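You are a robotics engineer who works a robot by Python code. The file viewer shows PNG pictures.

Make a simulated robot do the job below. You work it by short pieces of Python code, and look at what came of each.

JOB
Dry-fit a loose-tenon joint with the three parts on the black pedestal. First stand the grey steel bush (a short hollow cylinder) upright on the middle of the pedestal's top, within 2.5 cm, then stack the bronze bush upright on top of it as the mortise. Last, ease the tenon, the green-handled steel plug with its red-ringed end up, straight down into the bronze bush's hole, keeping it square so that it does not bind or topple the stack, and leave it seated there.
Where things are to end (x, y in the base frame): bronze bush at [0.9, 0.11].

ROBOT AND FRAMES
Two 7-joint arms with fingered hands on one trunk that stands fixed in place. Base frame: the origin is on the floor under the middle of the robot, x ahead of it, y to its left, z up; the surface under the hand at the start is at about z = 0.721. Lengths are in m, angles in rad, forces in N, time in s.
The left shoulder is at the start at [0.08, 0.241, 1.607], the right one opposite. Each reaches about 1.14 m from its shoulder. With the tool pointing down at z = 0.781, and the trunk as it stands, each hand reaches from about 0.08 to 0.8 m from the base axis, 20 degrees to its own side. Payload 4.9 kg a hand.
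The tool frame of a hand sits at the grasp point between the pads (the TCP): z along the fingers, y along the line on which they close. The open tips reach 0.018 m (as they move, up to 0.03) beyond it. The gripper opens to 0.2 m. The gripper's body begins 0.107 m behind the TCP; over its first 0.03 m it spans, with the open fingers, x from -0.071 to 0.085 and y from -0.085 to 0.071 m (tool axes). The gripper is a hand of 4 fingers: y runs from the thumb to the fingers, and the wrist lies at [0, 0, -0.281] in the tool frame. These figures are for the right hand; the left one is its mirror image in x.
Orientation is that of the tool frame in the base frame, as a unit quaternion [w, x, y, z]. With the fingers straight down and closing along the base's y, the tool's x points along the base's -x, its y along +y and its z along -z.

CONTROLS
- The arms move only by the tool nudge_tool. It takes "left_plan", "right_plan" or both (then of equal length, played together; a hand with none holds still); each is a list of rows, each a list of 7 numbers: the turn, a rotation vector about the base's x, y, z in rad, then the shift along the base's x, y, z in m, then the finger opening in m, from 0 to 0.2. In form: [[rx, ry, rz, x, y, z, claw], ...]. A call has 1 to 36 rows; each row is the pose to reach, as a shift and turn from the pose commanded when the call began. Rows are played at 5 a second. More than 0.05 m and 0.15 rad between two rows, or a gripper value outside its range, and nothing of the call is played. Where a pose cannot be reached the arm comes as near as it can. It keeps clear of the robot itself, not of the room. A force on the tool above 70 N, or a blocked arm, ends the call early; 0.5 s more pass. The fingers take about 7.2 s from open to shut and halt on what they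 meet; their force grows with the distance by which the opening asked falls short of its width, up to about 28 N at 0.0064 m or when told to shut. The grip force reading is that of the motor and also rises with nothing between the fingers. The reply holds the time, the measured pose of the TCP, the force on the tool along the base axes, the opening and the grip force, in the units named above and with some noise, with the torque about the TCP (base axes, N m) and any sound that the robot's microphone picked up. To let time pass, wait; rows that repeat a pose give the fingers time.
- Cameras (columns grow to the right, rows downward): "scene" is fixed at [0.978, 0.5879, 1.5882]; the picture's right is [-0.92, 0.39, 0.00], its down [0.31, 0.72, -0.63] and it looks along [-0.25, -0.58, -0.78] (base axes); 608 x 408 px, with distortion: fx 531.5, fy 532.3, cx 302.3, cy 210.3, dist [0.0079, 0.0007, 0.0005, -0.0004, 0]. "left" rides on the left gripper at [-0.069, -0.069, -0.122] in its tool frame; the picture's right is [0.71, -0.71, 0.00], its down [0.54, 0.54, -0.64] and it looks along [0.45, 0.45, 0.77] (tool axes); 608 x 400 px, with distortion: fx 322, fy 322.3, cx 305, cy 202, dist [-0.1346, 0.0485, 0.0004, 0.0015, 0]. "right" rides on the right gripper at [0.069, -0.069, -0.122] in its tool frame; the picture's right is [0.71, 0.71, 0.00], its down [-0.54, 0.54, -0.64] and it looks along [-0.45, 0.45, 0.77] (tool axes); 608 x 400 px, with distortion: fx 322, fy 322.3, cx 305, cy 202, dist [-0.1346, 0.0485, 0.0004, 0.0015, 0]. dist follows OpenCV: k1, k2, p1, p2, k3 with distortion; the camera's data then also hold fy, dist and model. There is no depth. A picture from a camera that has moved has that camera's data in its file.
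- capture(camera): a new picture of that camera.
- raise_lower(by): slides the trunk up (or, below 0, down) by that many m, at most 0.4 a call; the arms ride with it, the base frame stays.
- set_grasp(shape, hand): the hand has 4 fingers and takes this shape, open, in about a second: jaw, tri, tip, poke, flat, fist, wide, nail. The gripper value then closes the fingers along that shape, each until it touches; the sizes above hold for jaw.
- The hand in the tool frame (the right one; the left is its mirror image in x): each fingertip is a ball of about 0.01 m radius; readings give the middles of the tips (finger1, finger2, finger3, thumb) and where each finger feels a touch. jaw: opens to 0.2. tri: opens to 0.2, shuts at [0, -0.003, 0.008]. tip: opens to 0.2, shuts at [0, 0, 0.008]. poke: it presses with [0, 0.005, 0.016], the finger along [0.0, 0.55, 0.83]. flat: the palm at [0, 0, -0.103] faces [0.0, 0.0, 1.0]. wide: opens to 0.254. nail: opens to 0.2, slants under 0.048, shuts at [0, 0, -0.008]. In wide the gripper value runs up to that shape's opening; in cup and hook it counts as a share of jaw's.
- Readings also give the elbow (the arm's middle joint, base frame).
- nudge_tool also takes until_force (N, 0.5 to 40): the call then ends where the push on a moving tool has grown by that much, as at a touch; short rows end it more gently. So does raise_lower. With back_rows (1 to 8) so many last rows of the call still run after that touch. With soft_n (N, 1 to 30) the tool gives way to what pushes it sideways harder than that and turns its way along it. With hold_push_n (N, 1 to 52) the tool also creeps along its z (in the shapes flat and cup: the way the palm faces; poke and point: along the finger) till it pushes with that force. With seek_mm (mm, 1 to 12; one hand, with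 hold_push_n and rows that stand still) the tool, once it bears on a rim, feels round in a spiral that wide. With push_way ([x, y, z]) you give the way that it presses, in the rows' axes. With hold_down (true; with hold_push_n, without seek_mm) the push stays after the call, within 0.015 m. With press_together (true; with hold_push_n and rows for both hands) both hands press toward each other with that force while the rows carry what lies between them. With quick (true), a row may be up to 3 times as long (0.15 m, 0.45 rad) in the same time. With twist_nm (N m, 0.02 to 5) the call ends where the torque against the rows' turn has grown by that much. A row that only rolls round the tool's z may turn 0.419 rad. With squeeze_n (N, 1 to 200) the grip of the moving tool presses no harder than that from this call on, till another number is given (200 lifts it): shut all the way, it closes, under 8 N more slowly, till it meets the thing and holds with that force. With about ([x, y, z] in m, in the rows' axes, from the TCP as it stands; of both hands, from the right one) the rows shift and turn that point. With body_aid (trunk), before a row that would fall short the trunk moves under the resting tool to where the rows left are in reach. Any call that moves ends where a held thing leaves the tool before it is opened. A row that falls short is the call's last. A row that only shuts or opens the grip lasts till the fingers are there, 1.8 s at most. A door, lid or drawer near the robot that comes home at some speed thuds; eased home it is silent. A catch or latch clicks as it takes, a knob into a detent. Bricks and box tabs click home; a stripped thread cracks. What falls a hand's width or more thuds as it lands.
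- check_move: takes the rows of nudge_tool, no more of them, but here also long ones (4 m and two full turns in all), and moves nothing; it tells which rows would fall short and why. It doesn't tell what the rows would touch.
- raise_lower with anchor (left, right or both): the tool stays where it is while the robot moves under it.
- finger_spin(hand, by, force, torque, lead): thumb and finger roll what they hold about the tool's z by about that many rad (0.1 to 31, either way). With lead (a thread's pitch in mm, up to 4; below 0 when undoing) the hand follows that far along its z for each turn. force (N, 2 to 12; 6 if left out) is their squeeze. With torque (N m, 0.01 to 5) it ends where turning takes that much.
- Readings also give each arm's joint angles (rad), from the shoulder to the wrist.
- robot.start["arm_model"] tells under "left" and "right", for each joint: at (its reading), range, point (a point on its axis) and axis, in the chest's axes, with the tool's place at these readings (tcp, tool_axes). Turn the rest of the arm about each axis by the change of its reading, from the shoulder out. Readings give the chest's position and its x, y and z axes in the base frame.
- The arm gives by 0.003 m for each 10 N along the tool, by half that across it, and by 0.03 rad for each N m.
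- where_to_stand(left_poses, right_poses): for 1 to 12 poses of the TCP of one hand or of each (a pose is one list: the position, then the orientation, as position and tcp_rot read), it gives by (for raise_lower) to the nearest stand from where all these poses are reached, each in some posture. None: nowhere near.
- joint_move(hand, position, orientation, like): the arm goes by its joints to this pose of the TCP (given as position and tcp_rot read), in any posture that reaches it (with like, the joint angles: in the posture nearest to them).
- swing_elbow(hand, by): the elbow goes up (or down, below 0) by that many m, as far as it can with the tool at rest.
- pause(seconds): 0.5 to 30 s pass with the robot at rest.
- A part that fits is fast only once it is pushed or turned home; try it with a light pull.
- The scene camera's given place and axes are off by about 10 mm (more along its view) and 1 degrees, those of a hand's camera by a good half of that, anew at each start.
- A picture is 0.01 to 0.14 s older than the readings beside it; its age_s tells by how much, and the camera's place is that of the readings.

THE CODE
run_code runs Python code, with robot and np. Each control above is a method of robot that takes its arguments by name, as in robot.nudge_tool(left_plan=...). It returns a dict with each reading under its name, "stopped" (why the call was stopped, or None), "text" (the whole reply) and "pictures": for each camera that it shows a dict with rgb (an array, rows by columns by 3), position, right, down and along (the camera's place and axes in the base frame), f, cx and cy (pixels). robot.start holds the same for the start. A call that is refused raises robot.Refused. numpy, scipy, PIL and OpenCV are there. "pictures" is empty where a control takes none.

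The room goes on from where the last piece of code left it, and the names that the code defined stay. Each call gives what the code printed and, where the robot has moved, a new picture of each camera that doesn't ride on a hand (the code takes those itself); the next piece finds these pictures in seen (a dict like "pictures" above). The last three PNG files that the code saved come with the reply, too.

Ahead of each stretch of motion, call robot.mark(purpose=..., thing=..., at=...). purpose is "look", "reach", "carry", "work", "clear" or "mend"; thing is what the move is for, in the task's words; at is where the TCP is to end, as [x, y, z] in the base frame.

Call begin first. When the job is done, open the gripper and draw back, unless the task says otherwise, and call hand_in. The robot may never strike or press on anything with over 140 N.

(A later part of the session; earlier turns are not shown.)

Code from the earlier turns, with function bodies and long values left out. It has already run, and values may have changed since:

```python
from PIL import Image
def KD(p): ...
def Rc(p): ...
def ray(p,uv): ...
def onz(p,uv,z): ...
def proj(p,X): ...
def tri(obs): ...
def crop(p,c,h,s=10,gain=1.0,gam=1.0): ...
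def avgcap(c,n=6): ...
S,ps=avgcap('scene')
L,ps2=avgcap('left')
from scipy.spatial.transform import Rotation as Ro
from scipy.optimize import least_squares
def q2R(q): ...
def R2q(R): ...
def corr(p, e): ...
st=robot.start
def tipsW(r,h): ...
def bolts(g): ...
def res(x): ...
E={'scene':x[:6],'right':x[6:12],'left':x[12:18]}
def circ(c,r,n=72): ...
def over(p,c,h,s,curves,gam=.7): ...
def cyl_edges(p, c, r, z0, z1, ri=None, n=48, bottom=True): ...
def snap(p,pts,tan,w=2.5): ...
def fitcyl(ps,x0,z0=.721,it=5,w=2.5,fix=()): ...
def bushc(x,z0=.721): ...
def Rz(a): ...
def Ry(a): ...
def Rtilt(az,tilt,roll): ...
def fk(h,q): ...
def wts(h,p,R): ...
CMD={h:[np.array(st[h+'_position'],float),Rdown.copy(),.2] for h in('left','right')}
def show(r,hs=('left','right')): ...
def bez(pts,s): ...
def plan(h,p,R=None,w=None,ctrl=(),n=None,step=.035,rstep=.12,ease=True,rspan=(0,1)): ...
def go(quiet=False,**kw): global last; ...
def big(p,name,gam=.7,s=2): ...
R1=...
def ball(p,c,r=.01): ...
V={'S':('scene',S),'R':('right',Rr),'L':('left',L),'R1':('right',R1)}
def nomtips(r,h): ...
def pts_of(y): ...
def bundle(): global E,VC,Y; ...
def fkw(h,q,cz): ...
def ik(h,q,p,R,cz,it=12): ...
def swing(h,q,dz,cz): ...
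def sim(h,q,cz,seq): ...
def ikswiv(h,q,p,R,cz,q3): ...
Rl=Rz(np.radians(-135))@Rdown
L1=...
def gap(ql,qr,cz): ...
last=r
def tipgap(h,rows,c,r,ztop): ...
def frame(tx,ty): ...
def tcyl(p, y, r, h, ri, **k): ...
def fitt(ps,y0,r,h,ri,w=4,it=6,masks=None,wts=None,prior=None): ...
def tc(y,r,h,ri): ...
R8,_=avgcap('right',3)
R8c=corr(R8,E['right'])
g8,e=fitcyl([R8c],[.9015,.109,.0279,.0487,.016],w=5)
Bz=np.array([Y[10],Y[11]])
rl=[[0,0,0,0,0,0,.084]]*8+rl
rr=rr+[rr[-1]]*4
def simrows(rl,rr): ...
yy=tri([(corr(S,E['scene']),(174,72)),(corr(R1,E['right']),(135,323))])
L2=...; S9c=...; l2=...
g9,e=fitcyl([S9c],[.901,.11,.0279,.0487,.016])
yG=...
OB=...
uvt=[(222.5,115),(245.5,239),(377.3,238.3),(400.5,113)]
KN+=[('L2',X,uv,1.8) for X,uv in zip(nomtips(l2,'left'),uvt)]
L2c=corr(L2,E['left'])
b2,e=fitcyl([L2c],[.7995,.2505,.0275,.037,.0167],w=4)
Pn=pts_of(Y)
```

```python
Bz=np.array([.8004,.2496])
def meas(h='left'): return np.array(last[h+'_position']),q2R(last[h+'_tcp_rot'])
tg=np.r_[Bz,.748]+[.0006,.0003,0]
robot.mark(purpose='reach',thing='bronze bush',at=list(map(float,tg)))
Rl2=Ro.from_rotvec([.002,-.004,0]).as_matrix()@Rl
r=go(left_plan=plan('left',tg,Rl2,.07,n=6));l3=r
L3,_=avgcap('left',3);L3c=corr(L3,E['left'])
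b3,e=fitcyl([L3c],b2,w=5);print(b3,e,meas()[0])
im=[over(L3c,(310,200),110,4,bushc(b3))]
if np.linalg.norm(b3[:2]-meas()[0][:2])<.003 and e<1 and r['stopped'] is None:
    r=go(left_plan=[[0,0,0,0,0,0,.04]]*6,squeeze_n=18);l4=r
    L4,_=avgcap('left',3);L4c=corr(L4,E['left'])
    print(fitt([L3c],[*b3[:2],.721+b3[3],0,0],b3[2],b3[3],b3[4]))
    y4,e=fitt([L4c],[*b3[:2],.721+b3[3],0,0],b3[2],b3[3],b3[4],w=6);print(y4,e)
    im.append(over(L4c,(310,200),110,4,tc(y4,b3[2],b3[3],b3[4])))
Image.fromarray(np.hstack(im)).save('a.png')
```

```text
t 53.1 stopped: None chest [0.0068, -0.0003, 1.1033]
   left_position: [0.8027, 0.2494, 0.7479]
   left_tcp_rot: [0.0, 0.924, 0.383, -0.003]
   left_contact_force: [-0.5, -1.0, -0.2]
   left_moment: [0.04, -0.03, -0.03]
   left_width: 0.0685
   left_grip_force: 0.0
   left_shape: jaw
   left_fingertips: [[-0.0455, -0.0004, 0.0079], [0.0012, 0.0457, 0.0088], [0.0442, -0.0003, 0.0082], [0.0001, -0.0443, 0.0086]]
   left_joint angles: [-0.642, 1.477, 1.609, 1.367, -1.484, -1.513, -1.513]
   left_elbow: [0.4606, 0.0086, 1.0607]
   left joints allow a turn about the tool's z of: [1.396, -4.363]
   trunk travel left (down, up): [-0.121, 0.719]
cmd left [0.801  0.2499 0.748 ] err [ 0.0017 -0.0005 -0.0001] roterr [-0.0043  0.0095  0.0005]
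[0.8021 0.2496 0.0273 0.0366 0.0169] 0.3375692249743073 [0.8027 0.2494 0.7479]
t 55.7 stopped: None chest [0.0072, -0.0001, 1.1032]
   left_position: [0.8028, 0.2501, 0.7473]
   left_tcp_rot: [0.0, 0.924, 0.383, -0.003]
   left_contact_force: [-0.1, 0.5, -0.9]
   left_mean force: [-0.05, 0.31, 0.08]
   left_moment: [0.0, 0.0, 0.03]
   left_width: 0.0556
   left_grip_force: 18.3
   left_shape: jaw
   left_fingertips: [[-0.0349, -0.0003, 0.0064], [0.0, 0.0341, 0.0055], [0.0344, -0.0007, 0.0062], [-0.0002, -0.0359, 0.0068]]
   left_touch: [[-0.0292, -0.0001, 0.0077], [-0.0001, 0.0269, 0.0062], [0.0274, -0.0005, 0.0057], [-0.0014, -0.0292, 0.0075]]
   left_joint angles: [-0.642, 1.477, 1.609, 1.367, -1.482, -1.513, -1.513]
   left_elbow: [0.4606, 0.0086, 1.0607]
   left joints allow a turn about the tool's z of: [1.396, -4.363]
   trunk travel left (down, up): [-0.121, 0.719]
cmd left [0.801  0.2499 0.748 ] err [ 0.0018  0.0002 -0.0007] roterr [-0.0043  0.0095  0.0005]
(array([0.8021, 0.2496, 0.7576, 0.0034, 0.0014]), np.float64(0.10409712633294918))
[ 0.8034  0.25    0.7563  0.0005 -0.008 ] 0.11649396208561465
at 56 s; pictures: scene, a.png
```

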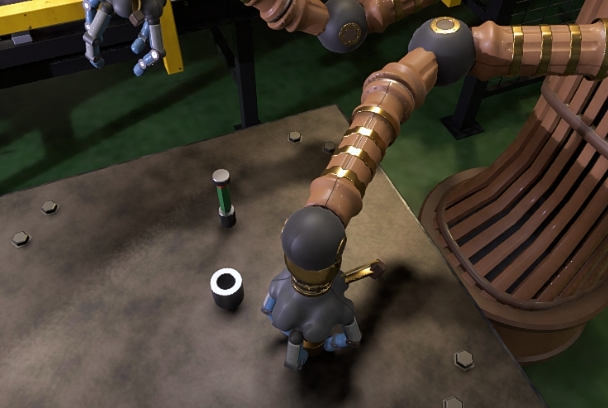

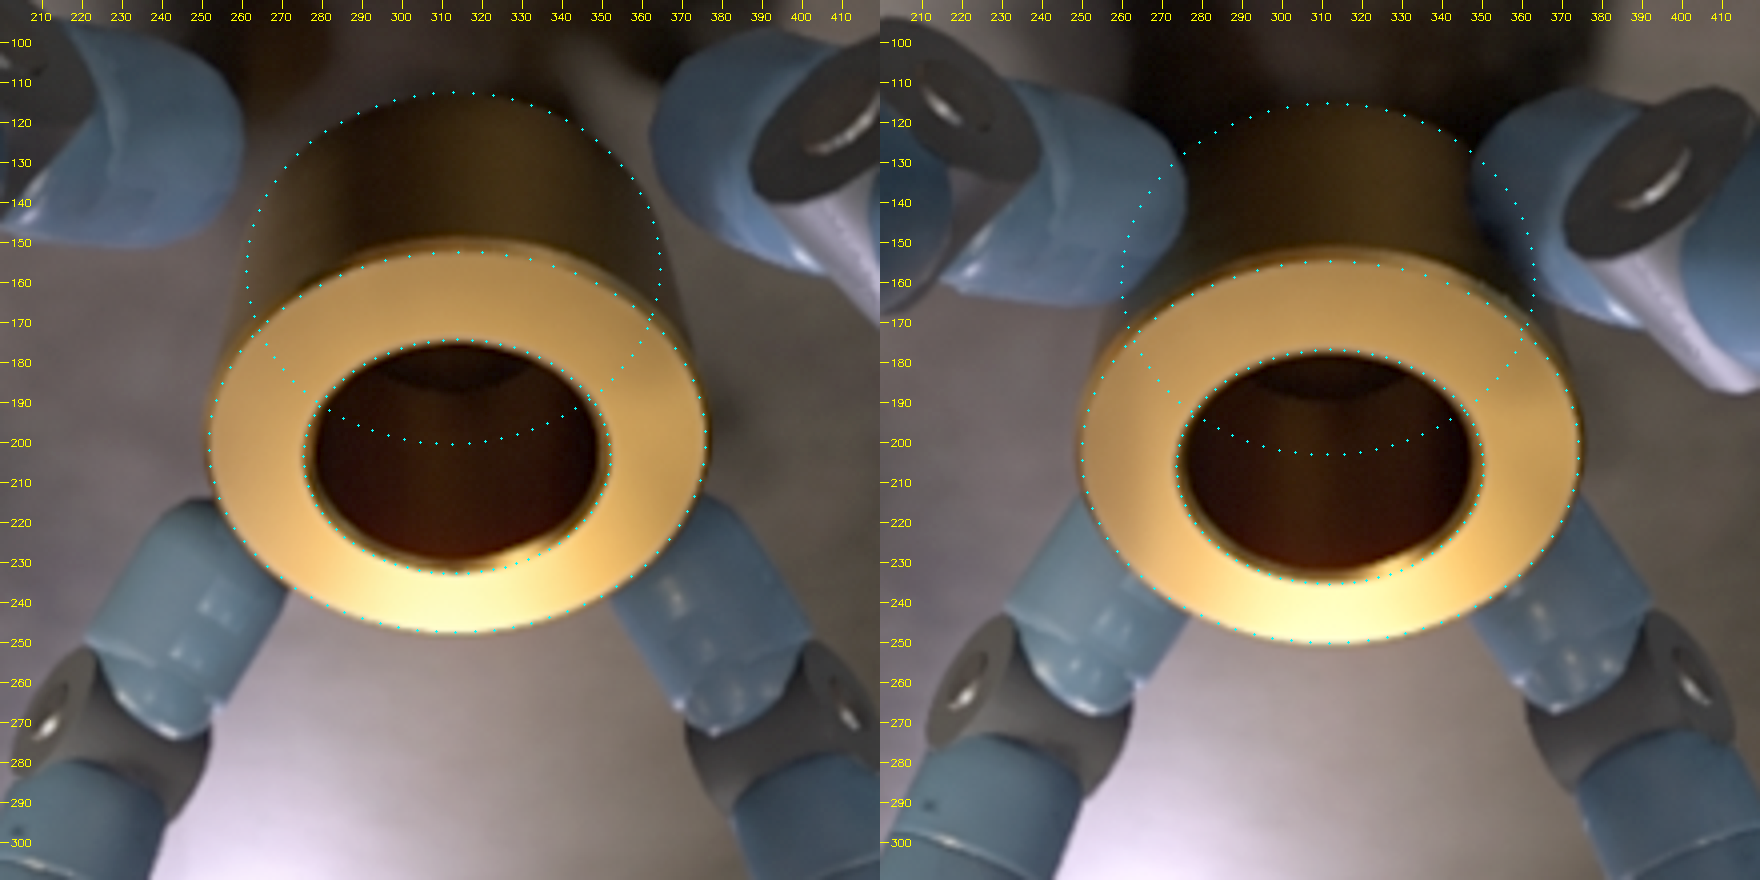

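```python
Gp=Y[17:19].copy()
tg=np.r_[Gp,.7475+.05+.010]
p0=CMD['left'][0]
rows=plan('left',tg,None,.04,ctrl=[p0+[0,0,.10],tg+[-.01,.013,.05]],n=14)
print(np.array(rows)[:,3:6]+p0)
c=robot.check_move(left_plan=rows)['text'];print(c)
if 'would fall short' not in c:
    robot.mark(purpose='carry',thing='bronze bush',at=list(map(float,tg-[0,0,.01])))
    r=go(left_plan=rows);l5=r
    L5,_=avgcap('left',3);S10,_=avgcap('scene',4)
    L5c=corr(L5,E['left']);S10c=corr(S10,E['scene'])
    bd=(b3[2],b3[3],b3[4])
    y5b,e=fitt([L5c],[*(meas()[0]+[0,0,.009]),0,0],*bd,w=6);print(y5b,e)
    cv=tc(y5b,*bd)+bushc([*Gp,.028,.05,.016])[:2]
    Image.fromarray(np.hstack([over(L5c,(310,160),110,4,cv,.55),over(S10c,(226,282),40,11,cv)])).save('a.png')
    big(L5,'b.png')
```

```text
[[0.801  0.2498 0.7517]
 [0.8017 0.2489 0.7627]
 [0.8046 0.2448 0.7802]
 [0.8107 0.2363 0.7979]
 [0.8192 0.2245 0.8123]
 [0.8293 0.2103 0.8233]
 [0.8404 0.1947 0.8309]
 [0.8521 0.1784 0.8355]
 [0.8641 0.1617 0.837 ]
 [0.8761 0.1451 0.8354]
 [0.8876 0.1291 0.8297]
 [0.8966 0.1167 0.8198]
 [0.9004 0.1115 0.8109]
 [0.9013 0.1104 0.8075]]
every row is in reach
left fingertips at the last pose, as now bent (base frame): [[0.876, 0.085, 0.801], [0.925, 0.086, 0.802], [0.925, 0.134, 0.802], [0.876, 0.135, 0.801]]
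t 59.4 stopped: None chest [0.008, -0.0008, 1.1019]
   left_position: [0.9006, 0.1091, 0.8074]
   left_tcp_rot: [0.001, 0.924, 0.383, 0.0]
   left_contact_force: [-0.2, -0.1, -4.9]
   left_moment: [-0.01, -0.01, 0.02]
   left_width: 0.0564
   left_grip_force: 17.8
   left_shape: jaw
   left_fingertips: [[-0.0349, -0.0003, 0.0064], [0.0, 0.0341, 0.0055], [0.0339, -0.0003, 0.0064], [-0.0002, -0.0358, 0.0065]]
   left_touch: [[-0.0276, -0.001, 0.0068], [-0.0001, 0.0262, 0.0057], [0.028, -0.001, 0.0071], [-0.0006, -0.0292, 0.0073]]
   left_joint angles: [-0.545, 1.553, 1.555, 0.808, -1.543, -1.564, -1.045]
   left_elbow: [0.4813, 0.042, 1.094]
   left joints allow a turn about the tool's z of: [1.92, -4.014]
   trunk travel left (down, up): [-0.121, 0.719]
cmd left [0.9013 0.1104 0.8075] err [-0.0007 -0.0013 -0.0001] roterr [-0.0038  0.0032  0.0005]
[ 0.9022  0.1104  0.8187 -0.0078 -0.0052] 0.10236520473431676
at 59 s; pictures: scene, a.png, b.png
```

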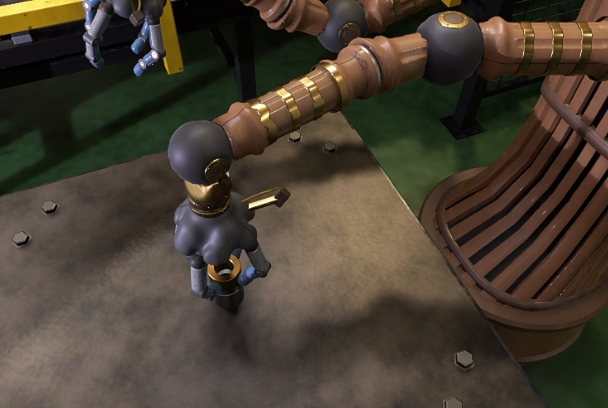

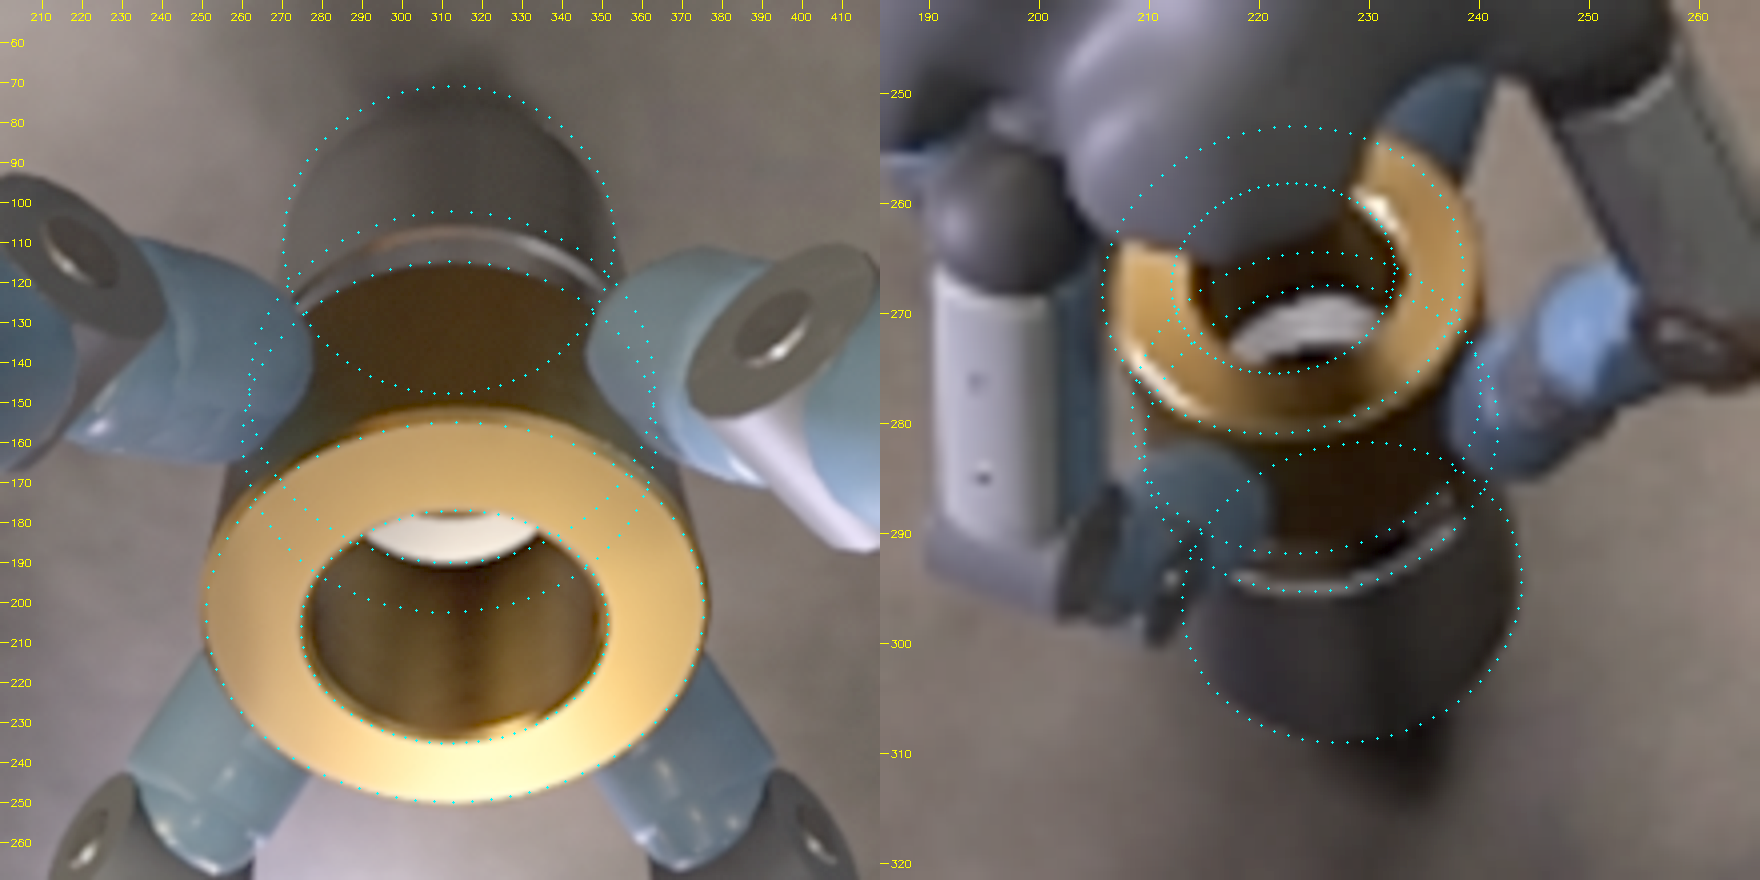

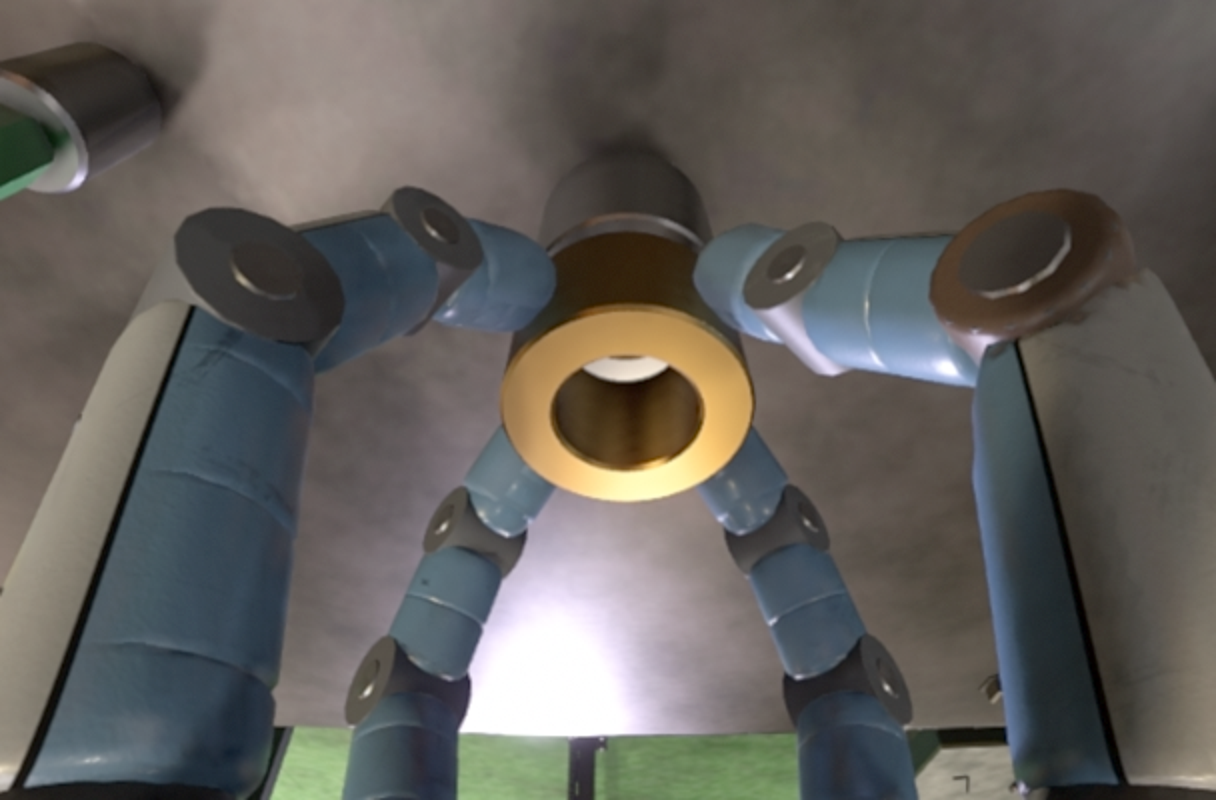

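```python
rows=[[0,0,0,.0008,.0004,-z,.04] for z in (.002,.005,.007,.008,.009,.010,.011,.012,.013,.014)]
r=go(left_plan=rows,until_force=4);l6=r
L6,_=avgcap('left',3);S11,_=avgcap('scene',4)
L6c=corr(L6,E['left']);S11c=corr(S11,E['scene'])
y6b,e=fitt([L6c],[*(meas()[0]+[0.001,0.001,.01]),0,0],*bd,w=6);print(y6b,e)
cv=tc(y6b,*bd)+bushc([*y6b[:2],.0275,.05,.016])[:1]
cs=bushc([*Gp,.0278,.05,.016])[:2]+bushc([*Gp,.0278,.036,.0165],.771)
Image.fromarray(np.hstack([over(L6c,(310,160),110,4,cv,.55),over(S11c,(226,282),40,11,cs)])).save('a.png')
```

```text
t 62.0 stopped: stopped in row 10 (left hand): the force on the tool changed by as much as was asked; the commanded pose now lies on the row's line, as far along as the tool got chest [0.0079, -0.0008, 1.1018]
   left_position: [0.9018, 0.1103, 0.7954]
   left_tcp_rot: [0.001, 0.924, 0.383, 0.0]
   left_contact_force: [-0.3, 1.2, -4.4]
   left_moment: [0.03, -0.01, 0.01]
   left_width: 0.0567
   left_grip_force: 18.4
   left_shape: jaw
   left_fingertips: [[-0.0358, -0.0004, 0.0072], [0.0, 0.0341, 0.0055], [0.0339, -0.0003, 0.0064], [-0.0002, -0.0358, 0.0065]]
   left_touch: [[-0.0282, -0.0005, 0.0067], [-0.0012, 0.0267, 0.0052], [0.0277, -0.0009, 0.0068], [0.0, -0.0286, 0.0075]]
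   left_joint angles: [-0.541, 1.538, 1.552, 0.796, -1.531, -1.553, -1.04]
   left_elbow: [0.4878, 0.0464, 1.0913]
   left joints allow a turn about the tool's z of: [1.92, -4.014]
   trunk travel left (down, up): [-0.121, 0.719]
   stopped in row 10 (left hand): the force on the tool changed by as much as was asked; the commanded pose now lies on the row's line, as far along as the tool got
cmd left [0.9018 0.1103 0.7954] err [0. 0. 0.] roterr [-0.0038  0.0032  0.0005]
[ 0.9042  0.1105  0.806  -0.0042 -0.0001] 0.11598293146298631
at 62 s; pictures: scene, a.png
```

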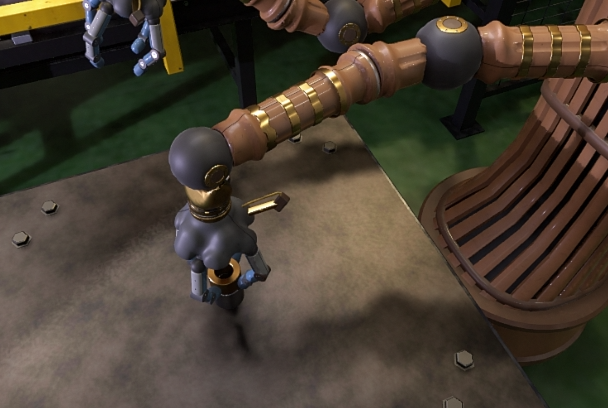

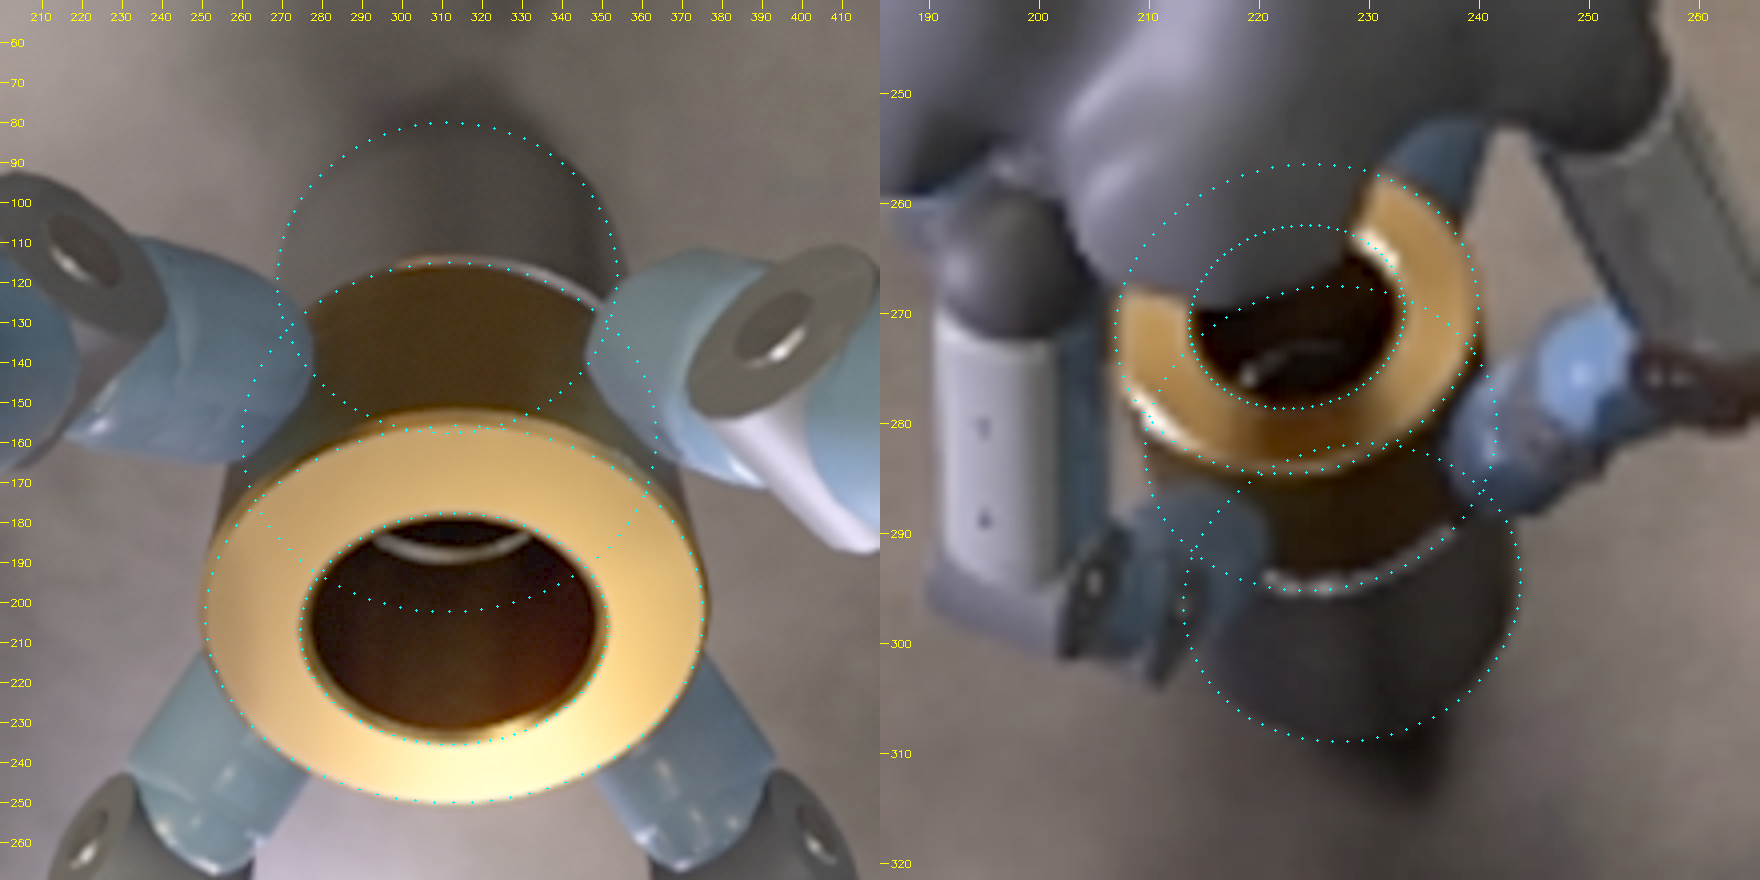

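```python
H6=np.array(l6['left_position'])
robot.mark(purpose='clear',thing='bronze bush',at=[.9,.11,.86])
r=go(left_plan=[[0,0,0,0,0,-.0007,.078]]*4,quiet=True);l7=r;print(r['stopped'],r['left_width'],r['left_contact_force'],r.get('left_touch'))
L7,_=avgcap('left',3)
if r['left_width']>.072 and r['stopped'] is None:
    Pp=Y[7:9].copy()
    tg=np.r_[Pp+[.001,0],.892];p0=CMD['left'][0]
    rows=plan('left',tg,None,.078,ctrl=[p0+[0,0,.14],tg+[.005,.02,.05]],n=14)
    for row in rows[5:]: row[6]=.056
    print(np.array(rows)[:,3:6]+p0,tipgap('left',rows,Gp,.028,.808),tipgap('left',rows,Pp,.017,.86))
    c=robot.check_move(left_plan=rows)['text'];print(c)
    if 'would fall short' not in c:
        robot.mark(purpose='reach',thing='green-handled steel plug (tenon)',at=[float(Pp[0]),float(Pp[1]),.833])
        r=go(left_plan=rows);l8=r
        L8,_=avgcap('left',3);S12,_=avgcap('scene',4)
        L8c=corr(L8,E['left']);S12c=corr(S12,E['scene'])
        plc=[circ([*Pp,z],.016,36) for z in(.721,.757,.848,.859)]
        Image.fromarray(np.hstack([over(L8c,(310,140),110,4,plc,.6),over(S12c,(226,235),88,5,cs+plc)])).save('a.png')
        big(L8,'b.png')
```

```text
cmd left [0.9018 0.1103 0.7947] err [ 0.0011 -0.001   0.0008] roterr [-0.0038  0.0032  0.0005]
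None 0.0778 [0.0, -0.5, 0.0] None
[[ 0.9018  0.1103  0.7988]
 [ 0.9016  0.1096  0.811 ]
 [ 0.9006  0.1067  0.831 ]
 [ 0.8985  0.1003  0.8528]
 [ 0.8952  0.09    0.8729]
 [ 0.8906  0.0761  0.8903]
 [ 0.885   0.0589  0.9042]
 [ 0.8787  0.0392  0.9139]
 [ 0.8719  0.0181  0.9192]
 [ 0.8649 -0.0036  0.9199]
 [ 0.8582 -0.0248  0.9151]
 [ 0.8531 -0.0415  0.905 ]
 [ 0.851  -0.0489  0.8957]
 [ 0.8505 -0.0507  0.892 ]] 0.010209806358178376 0.021288708630386795
every row is in reach
left fingertips at the last pose, as now bent (base frame): [[0.817, -0.085, 0.885], [0.885, -0.085, 0.885], [0.884, -0.017, 0.885], [0.816, -0.016, 0.885]]
t 67.1 stopped: None chest [0.0066, -0.0011, 1.1021]
   left_position: [0.8492, -0.0506, 0.8946]
   left_tcp_rot: [0.001, 0.924, 0.383, 0.0]
   left_contact_force: [-1.1, -0.1, 0.4]
   left_moment: [-0.01, 0.01, -0.02]
   left_width: 0.0562
   left_grip_force: 0.0
   left_shape: jaw
   left_fingertips: [[-0.0377, 0.0, 0.008], [0.0006, 0.0384, 0.0075], [0.0377, 0.0, 0.0079], [-0.0003, -0.0379, 0.0078]]
   left_joint angles: [-0.768, 1.641, 1.492, 0.843, -1.569, -1.669, -0.86]
   left_elbow: [0.4273, -0.0367, 1.1372]
   left joints allow a turn about the tool's z of: [2.094, -3.84]
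   trunk travel left (down, up): [-0.121, 0.719]
cmd left [ 0.8505 -0.0507  0.892 ] err [-0.0013  0.0001  0.0026] roterr [-0.0038  0.0032  0.0005]
at 67 s; pictures: scene, a.png, b.png
```

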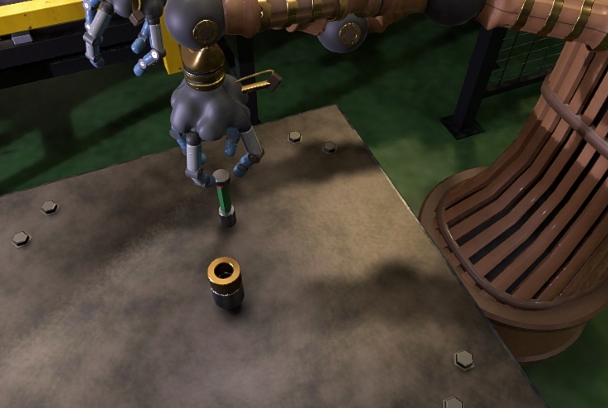

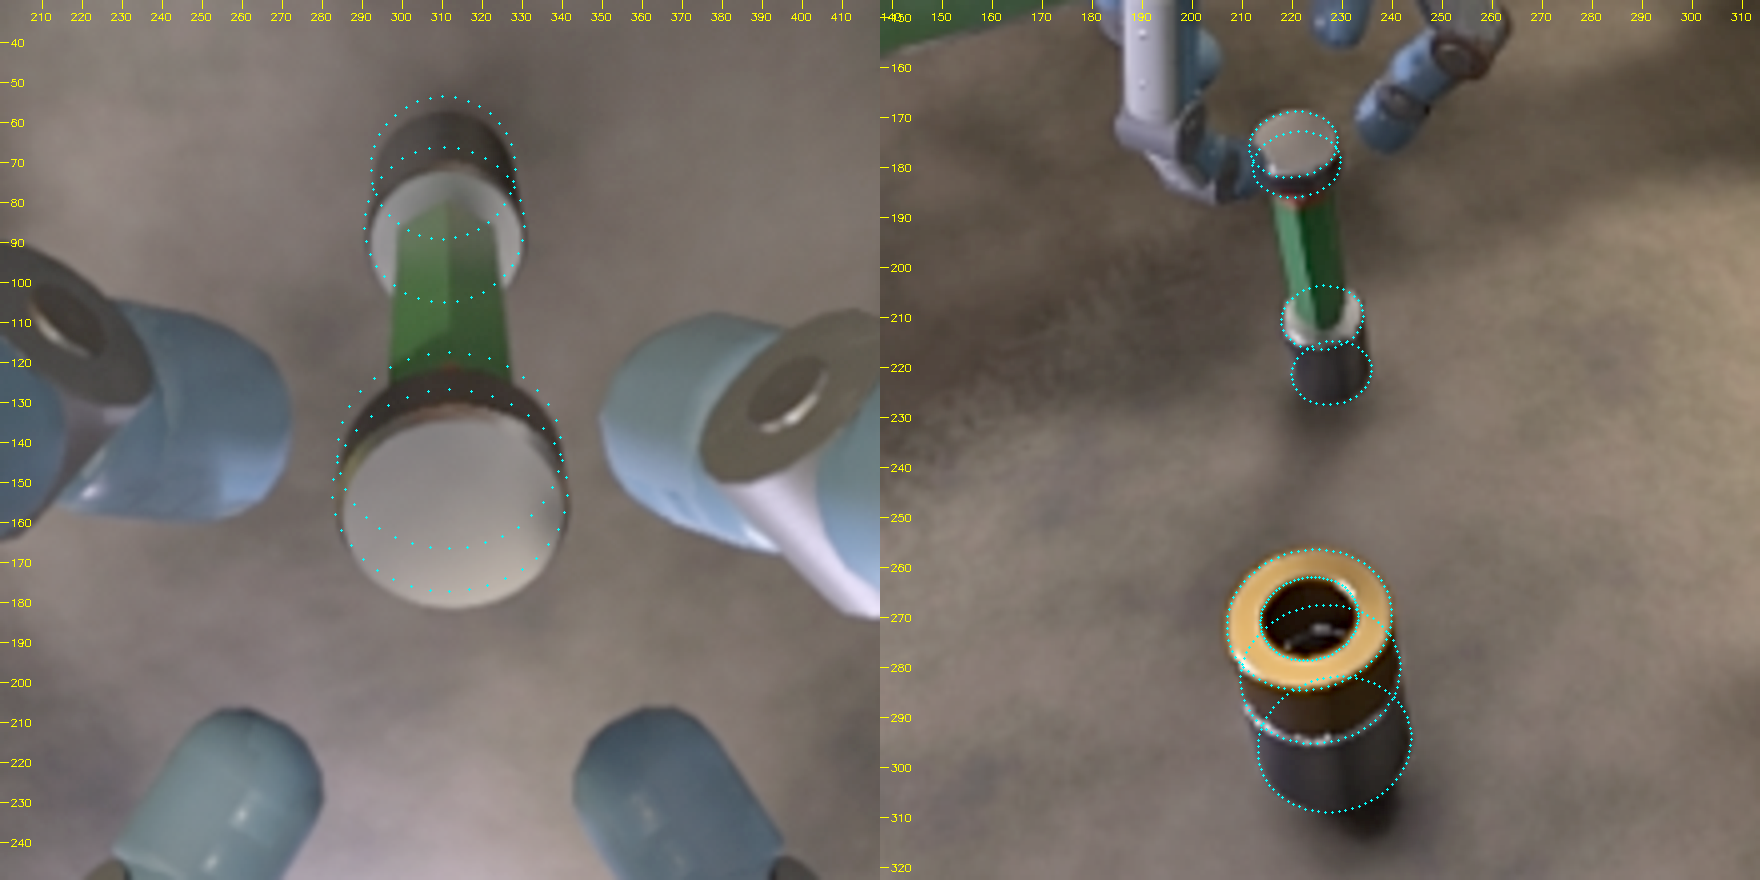

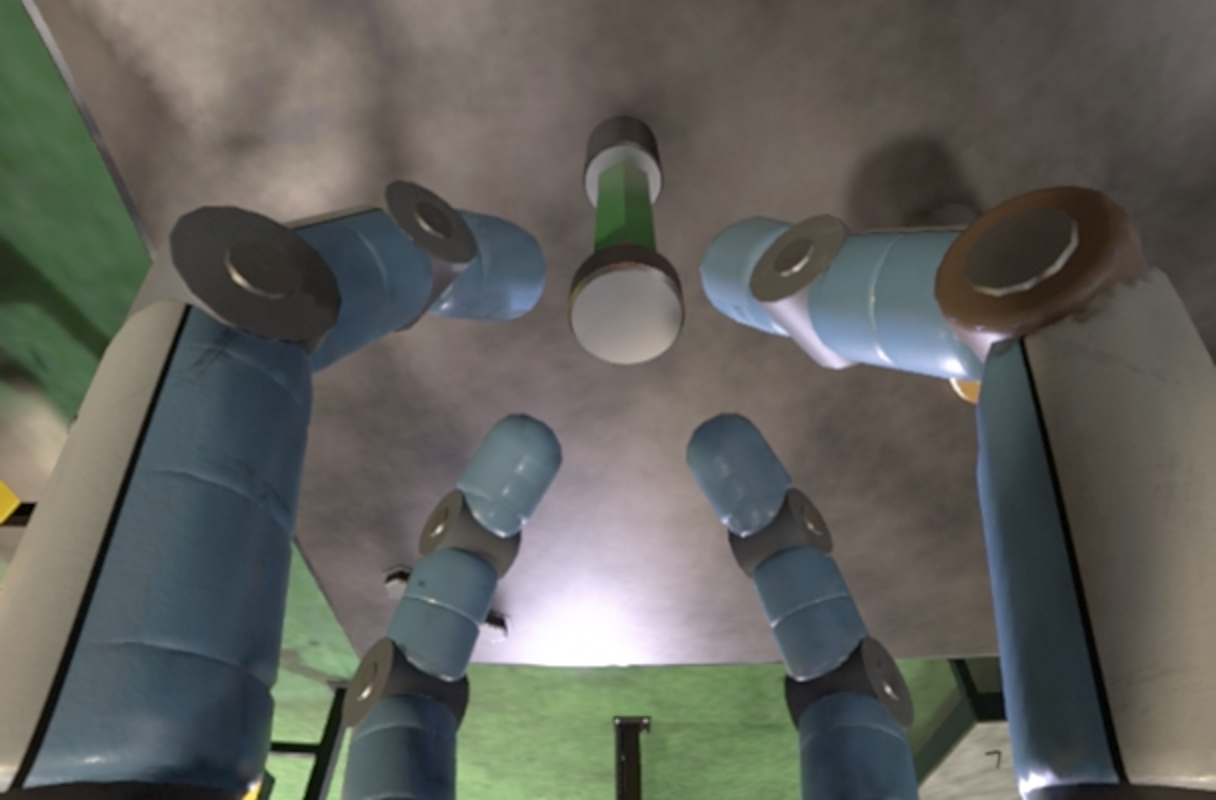

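```python
def plug_edges(p,y,dm):
    # y: bottom centre(3), tilt(2); dm: r_go,h_go,r_head,z_head0,z_head1
    F=frame(y[3],y[4]);o=F.T@(p['position']-y[:3]);a0=np.arctan2(o[1],o[0])
    pts=[];tan=[];lab=[]
    def ring(a,rr,z,l):
        a=a0+np.radians(a);pts.extend(np.c_[rr*np.cos(a),rr*np.sin(a),np.full(len(a),z)]);tan.extend(np.c_[-np.sin(a),np.cos(a),0*a]);lab.extend([l]*len(a))
    ring(np.linspace(-70,70,17),dm[0],.001,0)
    ring(np.linspace(-100,100,21),dm[0]-.0004,dm[1]-.0004,1)
    ring(np.linspace(110,250,21),dm[2]-.0008,dm[4],2)
    ring(np.r_[np.linspace(-75,-35,6),np.linspace(35,75,6)],dm[2],dm[3]+.001,3)
    for sg in(-1,1):
        a=a0+sg*np.arccos(dm[0]/np.hypot(o[0],o[1]))
        for z in np.linspace(.008,.028,4): pts.append([dm[0]*np.cos(a),dm[0]*np.sin(a),z]);tan.append([0,0,1]);lab.append(4)
    return np.array(pts)@F.T+y[:3],np.array(tan)@F.T,np.array(lab)
def fitplug(p,y0,dm0,free,w=4,it=6,use=(0,1,2,3,4),mask=None):
    v=np.r_[y0,dm0].astype(float);free=list(free)
    for i in range(it):
        P_,T_,lab=plug_edges(p,v[:5],v[5:]);m,n,g=snap(p,P_,T_,w=w if i<3 else 1.6)
        k=np.isin(lab,use)*np.clip(g/.04,0,1)
        if mask: k=k*np.array([mask(u) for u in m])
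        def f(z):
            u=v.copy();u[free]=z;return ((proj(p,plug_edges(p,u[:5],u[5:])[0])-m)*n).sum(1)*k
        s=least_squares(f,v[free],loss='cauchy',f_scale=.6,x_scale=.001);v[free]=s.x
    return v[:5],v[5:],np.median(np.abs(s.fun[k>0]))
dm=[.0157,.036,.016,.127,.138]
yp,dm8,e=fitplug(L8c,[.852,-.0507,.721,0,0],dm,(0,1,5,6,7,8,9));print(yp,dm8,e)
L7c=corr(L7,E['left']);y7b,e=fitt([L7c],y6b,*bd,w=5);print(y7b,e)
b12,e=fitcyl([S12c],[*Gp,.0275,.036,.0165],z0=.771);print(b12,e)
V['L8']=('left',L8);V['L6']=('left',L6);V['L7']=('left',L7);V['L3']=('left',L3);V['L5']=('left',L5)
OB+=[('L8','pt',tuple(proj(L8c,yp[:3]+[0,0,dm8[4]])[0]),.6),('L8','pb',tuple(proj(L8c,yp[:3])[0]),.6),
     ('L6','Bt',tuple(proj(L6c,y6b[:3])[0]),.6),('L7','Bt',tuple(proj(L7c,y7b[:3])[0]),.6),('S','Bt',tuple(proj(S12c,[*b12[:2],.771+b12[3]])[0]),.3),
     ('L3','bt',tuple(proj(L3c,[*b3[:2],.721+b3[3]])[0]),.6),('L3','bb',tuple(proj(L3c,[*b3[:2],.721])[0]),1.)]
uv5=proj(L5c,y5b[:3])[0]
bundle()
L8c=corr(L8,E['left'])
yp,dm8,e=fitplug(L8c,[*Y[7:9],.721,0,0],dm8,(0,1,5,6,7,8,9));print(yp,dm8,e)
print('bronze in hand',onz(corr(L5,E['left']),uv5,l5['left_position'][2]+.011),tipsW(l5,'left').mean(0))
Image.fromarray(over(L8c,(310,120),75,6,[plug_edges(L8c,yp,dm8)[0]],.6)).save('a.png')
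```

```text
[ 0.8515 -0.0503  0.721   0.      0.    ] [0.0153 0.0415 0.0159 0.1264 0.1404] 0.10031128871552664
[0.9031 0.1096 0.8063 0.0002 0.0042] 0.17755162569579924
[0.9012 0.1088 0.0273 0.0339 0.0163] 0.28388697811390323
cost 37.625352880534145 n 120 max 1.9194122700214762 150
{'scene': array([ 0.0094,  0.0092,  0.0012,  0.0125, -0.0076,  0.0058]), 'right': array([ 0.0008,  0.0056,  0.0016,  0.0022, -0.0113,  0.0034]), 'left': array([-0.0015, -0.0001,  0.0067,  0.0034,  0.0134, -0.0066])}
ped [ 0.9049  0.1111 -0.0012  0.3296  0.3298  0.06    0.7322] [0.0006 0.0005 0.0014 0.0006 0.0005 0.0003 0.0009]
plug [ 0.8502 -0.0503  0.8605] [0.0006 0.0005 0.0008]
bronze [0.8005 0.2497 0.7571] [0.0006 0.0005 0.0008]
grey [ 1.0298 -0.0304  0.7713] [0.0007 0.0006 0.0008]
top [0.7212] [0.0009]
G [0.9014 0.1106] [0.0006 0.0006]
B [0.9017 0.11  ] [0.0006 0.0005]
{'R': array([-0.0002,  0.0004, -0.0001,  0.0012,  0.0003,  0.0002]), 'L': array([ 0.0001, -0.0002, -0.0001, -0.0007, -0.0004, -0.    ]), 'R1': array([ 0.0003, -0.0002, -0.0001, -0.001 , -0.0013, -0.0001]), 'R2': array([-0.0001,  0.0001,  0.    ,  0.0003,  0.0002, -0.0001]), 'L1': array([-0.0002,  0.0003, -0.0001,  0.0017,  0.0012, -0.0004]), 'L2': array([ 0.0002,  0.0001,  0.    , -0.0004, -0.0001,  0.    ]), 'R8': array([ 0.0004,  0.0005,  0.    ,  0.0007, -0.0006, -0.    ]), 'L8': array([-0.    , -0.0008, -0.0001, -0.0012, -0.    , -0.    ]), 'L6': array([-0.0004, -0.0004,  0.    , -0.0005,  0.0004,  0.    ]), 'L7': array([ 0.0003,  0.0001, -0.    ,  0.0001, -0.0004,  0.    ]), 'L3': array([ 0.0001, -0.0007,  0.    , -0.0009, -0.0001,  0.    ]), 'L5': array([0., 0., 0., 0., 0., 0.])}
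[ 0.8514 -0.0503  0.721   0.      0.    ] [0.0153 0.0412 0.0158 0.1258 0.1398] 0.10398264003783432
bronze in hand [0.9017 0.1104 0.8184] [0.9    0.1093 0.8012]
at 67 s; pictures: a.png
```

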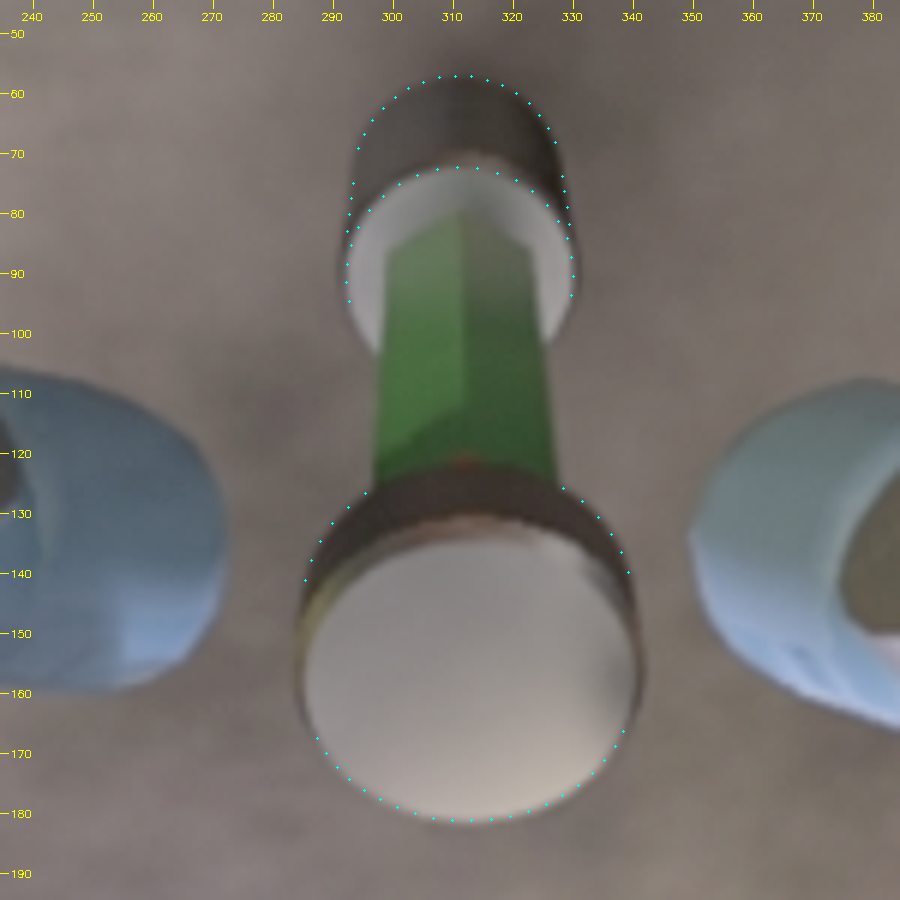

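```python
tg=np.array([.851,-.0508,.833])
rows=plan('left',tg,None,.056,n=7)
for row in rows[4:]: row[6]=.036
rows.append(rows[-1])
r=go(left_plan=rows);l9=r
L9,_=avgcap('left',4);L9c=corr(L9,E['left']);S13,_=avgcap('scene',4);S13c=corr(S13,E['scene'])
yp9,dm9,e=fitplug(L9c,yp,dm8,(0,1),w=5);print(yp9,dm9,e,yp9[:3]-meas()[0])
Image.fromarray(np.hstack([over(L9c,(310,170),110,4,[plug_edges(L9c,yp9,dm9)[0]],.6),over(S13c,(224,195),40,11,[circ([*Y[7:9],z],.0155,36) for z in(.721,.762)])])).save('a.png')
```

```text
t 69.2 stopped: None chest [0.0068, -0.002, 1.1029]
   left_position: [0.8518, -0.0523, 0.834]
   left_tcp_rot: [0.001, 0.924, 0.383, 0.0]
   left_contact_force: [0.5, 0.5, 0.4]
   left_moment: [-0.02, 0.01, -0.01]
   left_width: 0.0344
   left_grip_force: 0.1
   left_shape: jaw
   left_fingertips: [[-0.0257, 0.0003, 0.0085], [0.0002, 0.0254, 0.0086], [0.0271, 0.0002, 0.0077], [-0.0003, -0.0272, 0.0078]]
   left_joint angles: [-0.771, 1.573, 1.524, 0.853, -1.538, -1.599, -0.866]
   left_elbow: [0.4301, -0.0417, 1.1082]
   left joints allow a turn about the tool's z of: [2.094, -3.84]
   trunk travel left (down, up): [-0.121, 0.719]
cmd left [ 0.851  -0.0508  0.833 ] err [ 0.0008 -0.0015  0.001 ] roterr [-0.0038  0.0032  0.0005]
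[ 0.851  -0.0486  0.721   0.      0.    ] [0.0153 0.0412 0.0158 0.1258 0.1398] 0.2000379109653513 [-0.0008  0.0037 -0.113 ]
at 69 s; pictures: scene, a.png
```

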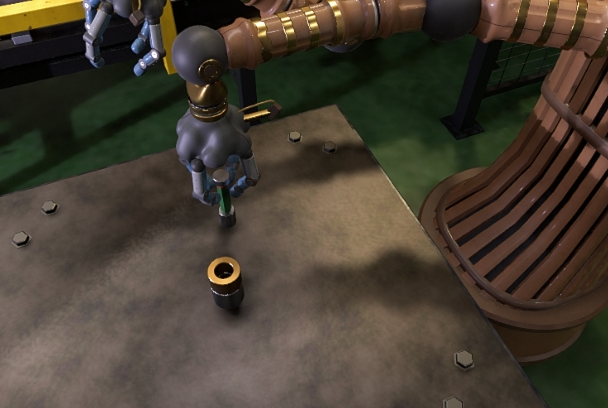

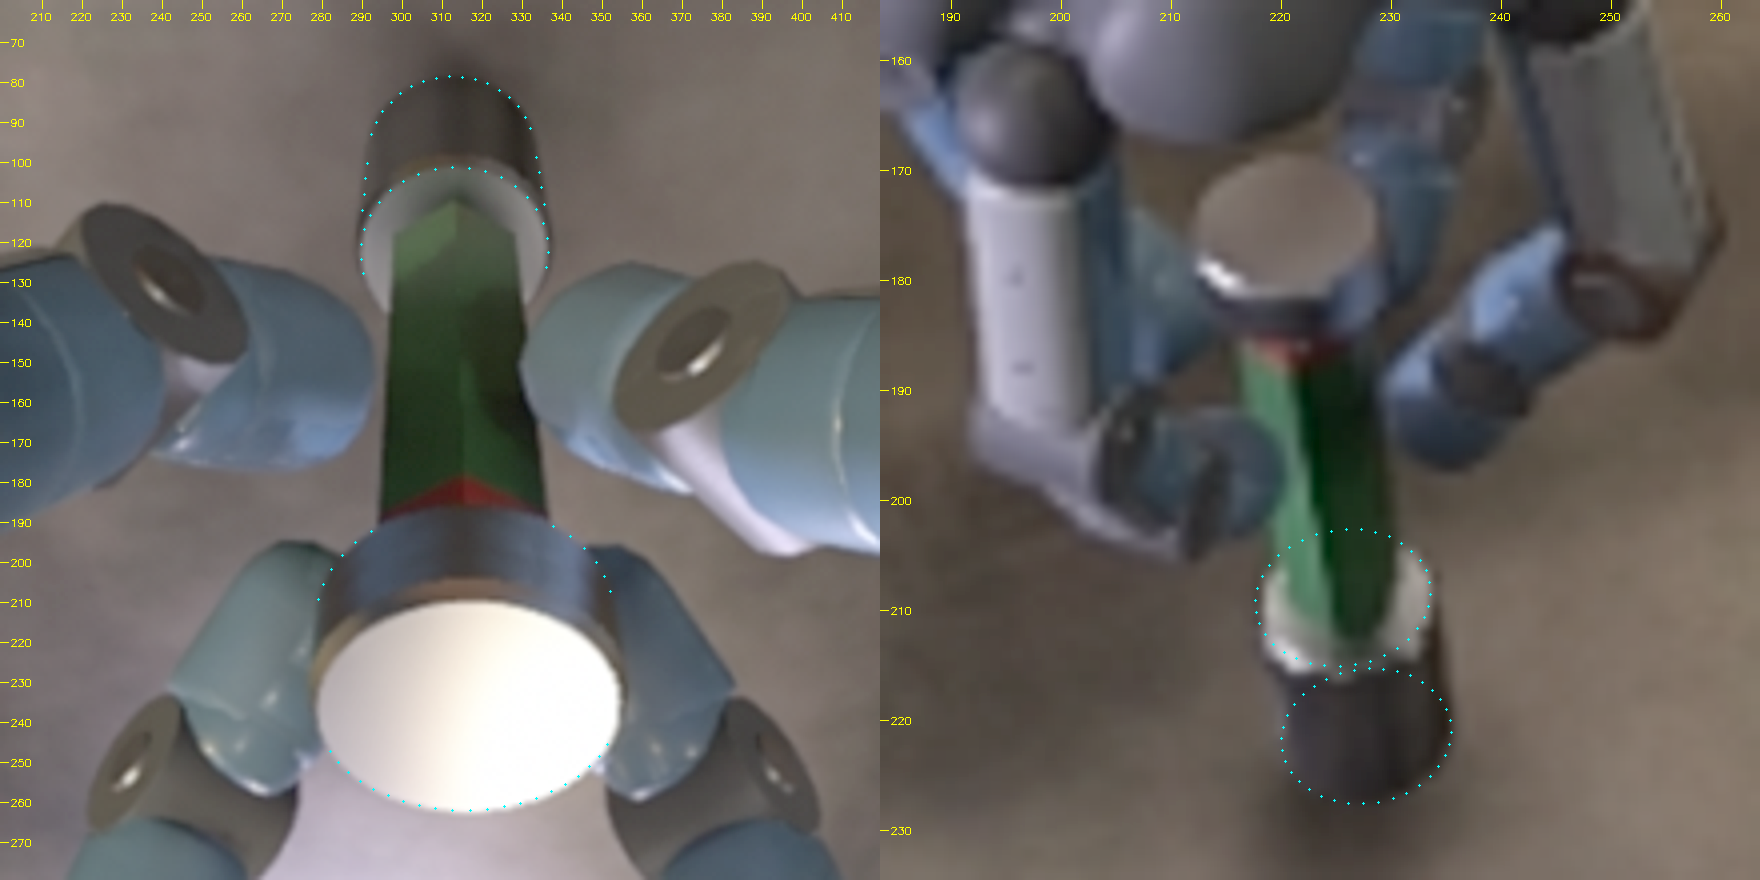

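```python
# camera pose in the tool frame (nominal), from the start readings
Rt0=q2R(st['left_tcp_rot']);camR=Rt0.T@Rc(L).T;camP=Rt0.T@(L['position']-np.array(st['left_position']));print(camP,camR)
def tcp_of(p):
    R=Rc(p).T@camR.T;return p['position']-R@camP,R
for nm,p,rd in(('L3',L3,l3),('L4',L4,l4),('L5',L5,l5),('L6',L6,l6),('L7',L7,l7),('L8',L8,l8),('L9',L9,l9)):
    t,R=tcp_of(p);print(nm,t,t-rd['left_position'],Ro.from_matrix(R@Rl.T).as_rotvec())
for p in(L4,L5,L6):
    t,R=tcp_of(p);yb,e=fitt([corr(p,E['left'])],[*(t+[.001,.001,.01]),0,0],*bd,w=5);print('bronze-tcp',yb[:3]-t,yb)
t,R=tcp_of(L9);print('plug-tcp',yp9[:3]-t)
print(fitplug(L9c,yp9,dm8,(0,1,2,3,4)),fitplug(L9c,yp9,dm8,(0,1,5,6,7,8,9)))
```

```text
[-0.0707 -0.0674 -0.1201] [[ 0.7074  0.5424  0.4532]
 [-0.7068  0.544   0.4521]
 [-0.0013 -0.6401  0.7683]]
L3 [0.8024 0.2514 0.75  ] [-0.0003  0.002   0.0021] [-0.0031 -0.0012  0.0013]
L4 [0.803  0.2526 0.7479] [0.0002 0.0025 0.0006] [-0.0038  0.0004  0.0008]
L5 [0.9019 0.1124 0.8101] [0.0013 0.0033 0.0027] [-0.0039 -0.0043  0.0033]
L6 [0.9037 0.1126 0.7974] [0.0019 0.0023 0.002 ] [-0.0016 -0.0055  0.0017]
L7 [0.9032 0.1125 0.7964] [0.0003 0.0032 0.0009] [-0.0001 -0.0057  0.003 ]
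L8 [ 0.8502 -0.0486  0.8946] [0.001 0.002 0.   ] [-0.0019 -0.0061  0.0012]
L9 [ 0.8516 -0.0476  0.8345] [-0.0002  0.0047  0.0005] [-0.0021 -0.0054  0.0017]
bronze-tcp [ 0.0001 -0.0025  0.0079] [ 0.8032  0.25    0.7557  0.0001 -0.0097]
bronze-tcp [ 0.    -0.002  0.008] [ 0.9019  0.1104  0.8181 -0.0084 -0.0067]
bronze-tcp [ 0.0002 -0.0021  0.0081] [ 0.9039  0.1105  0.8055 -0.0047 -0.0015]
plug-tcp [-0.0006 -0.001  -0.1135]
(array([ 0.8507, -0.0487,  0.7214, -0.0013,  0.0012]), array([0.0153, 0.0412, 0.0158, 0.1258, 0.1398]), np.float64(0.10112058371148312)) (array([ 0.8509, -0.0486,  0.721 ,  0.    ,  0.    ]), array([0.0154, 0.0414, 0.0158, 0.1258, 0.1402]), np.float64(0.10869766715629363))
at 69 s; pictures: none, as the robot has not moved
```

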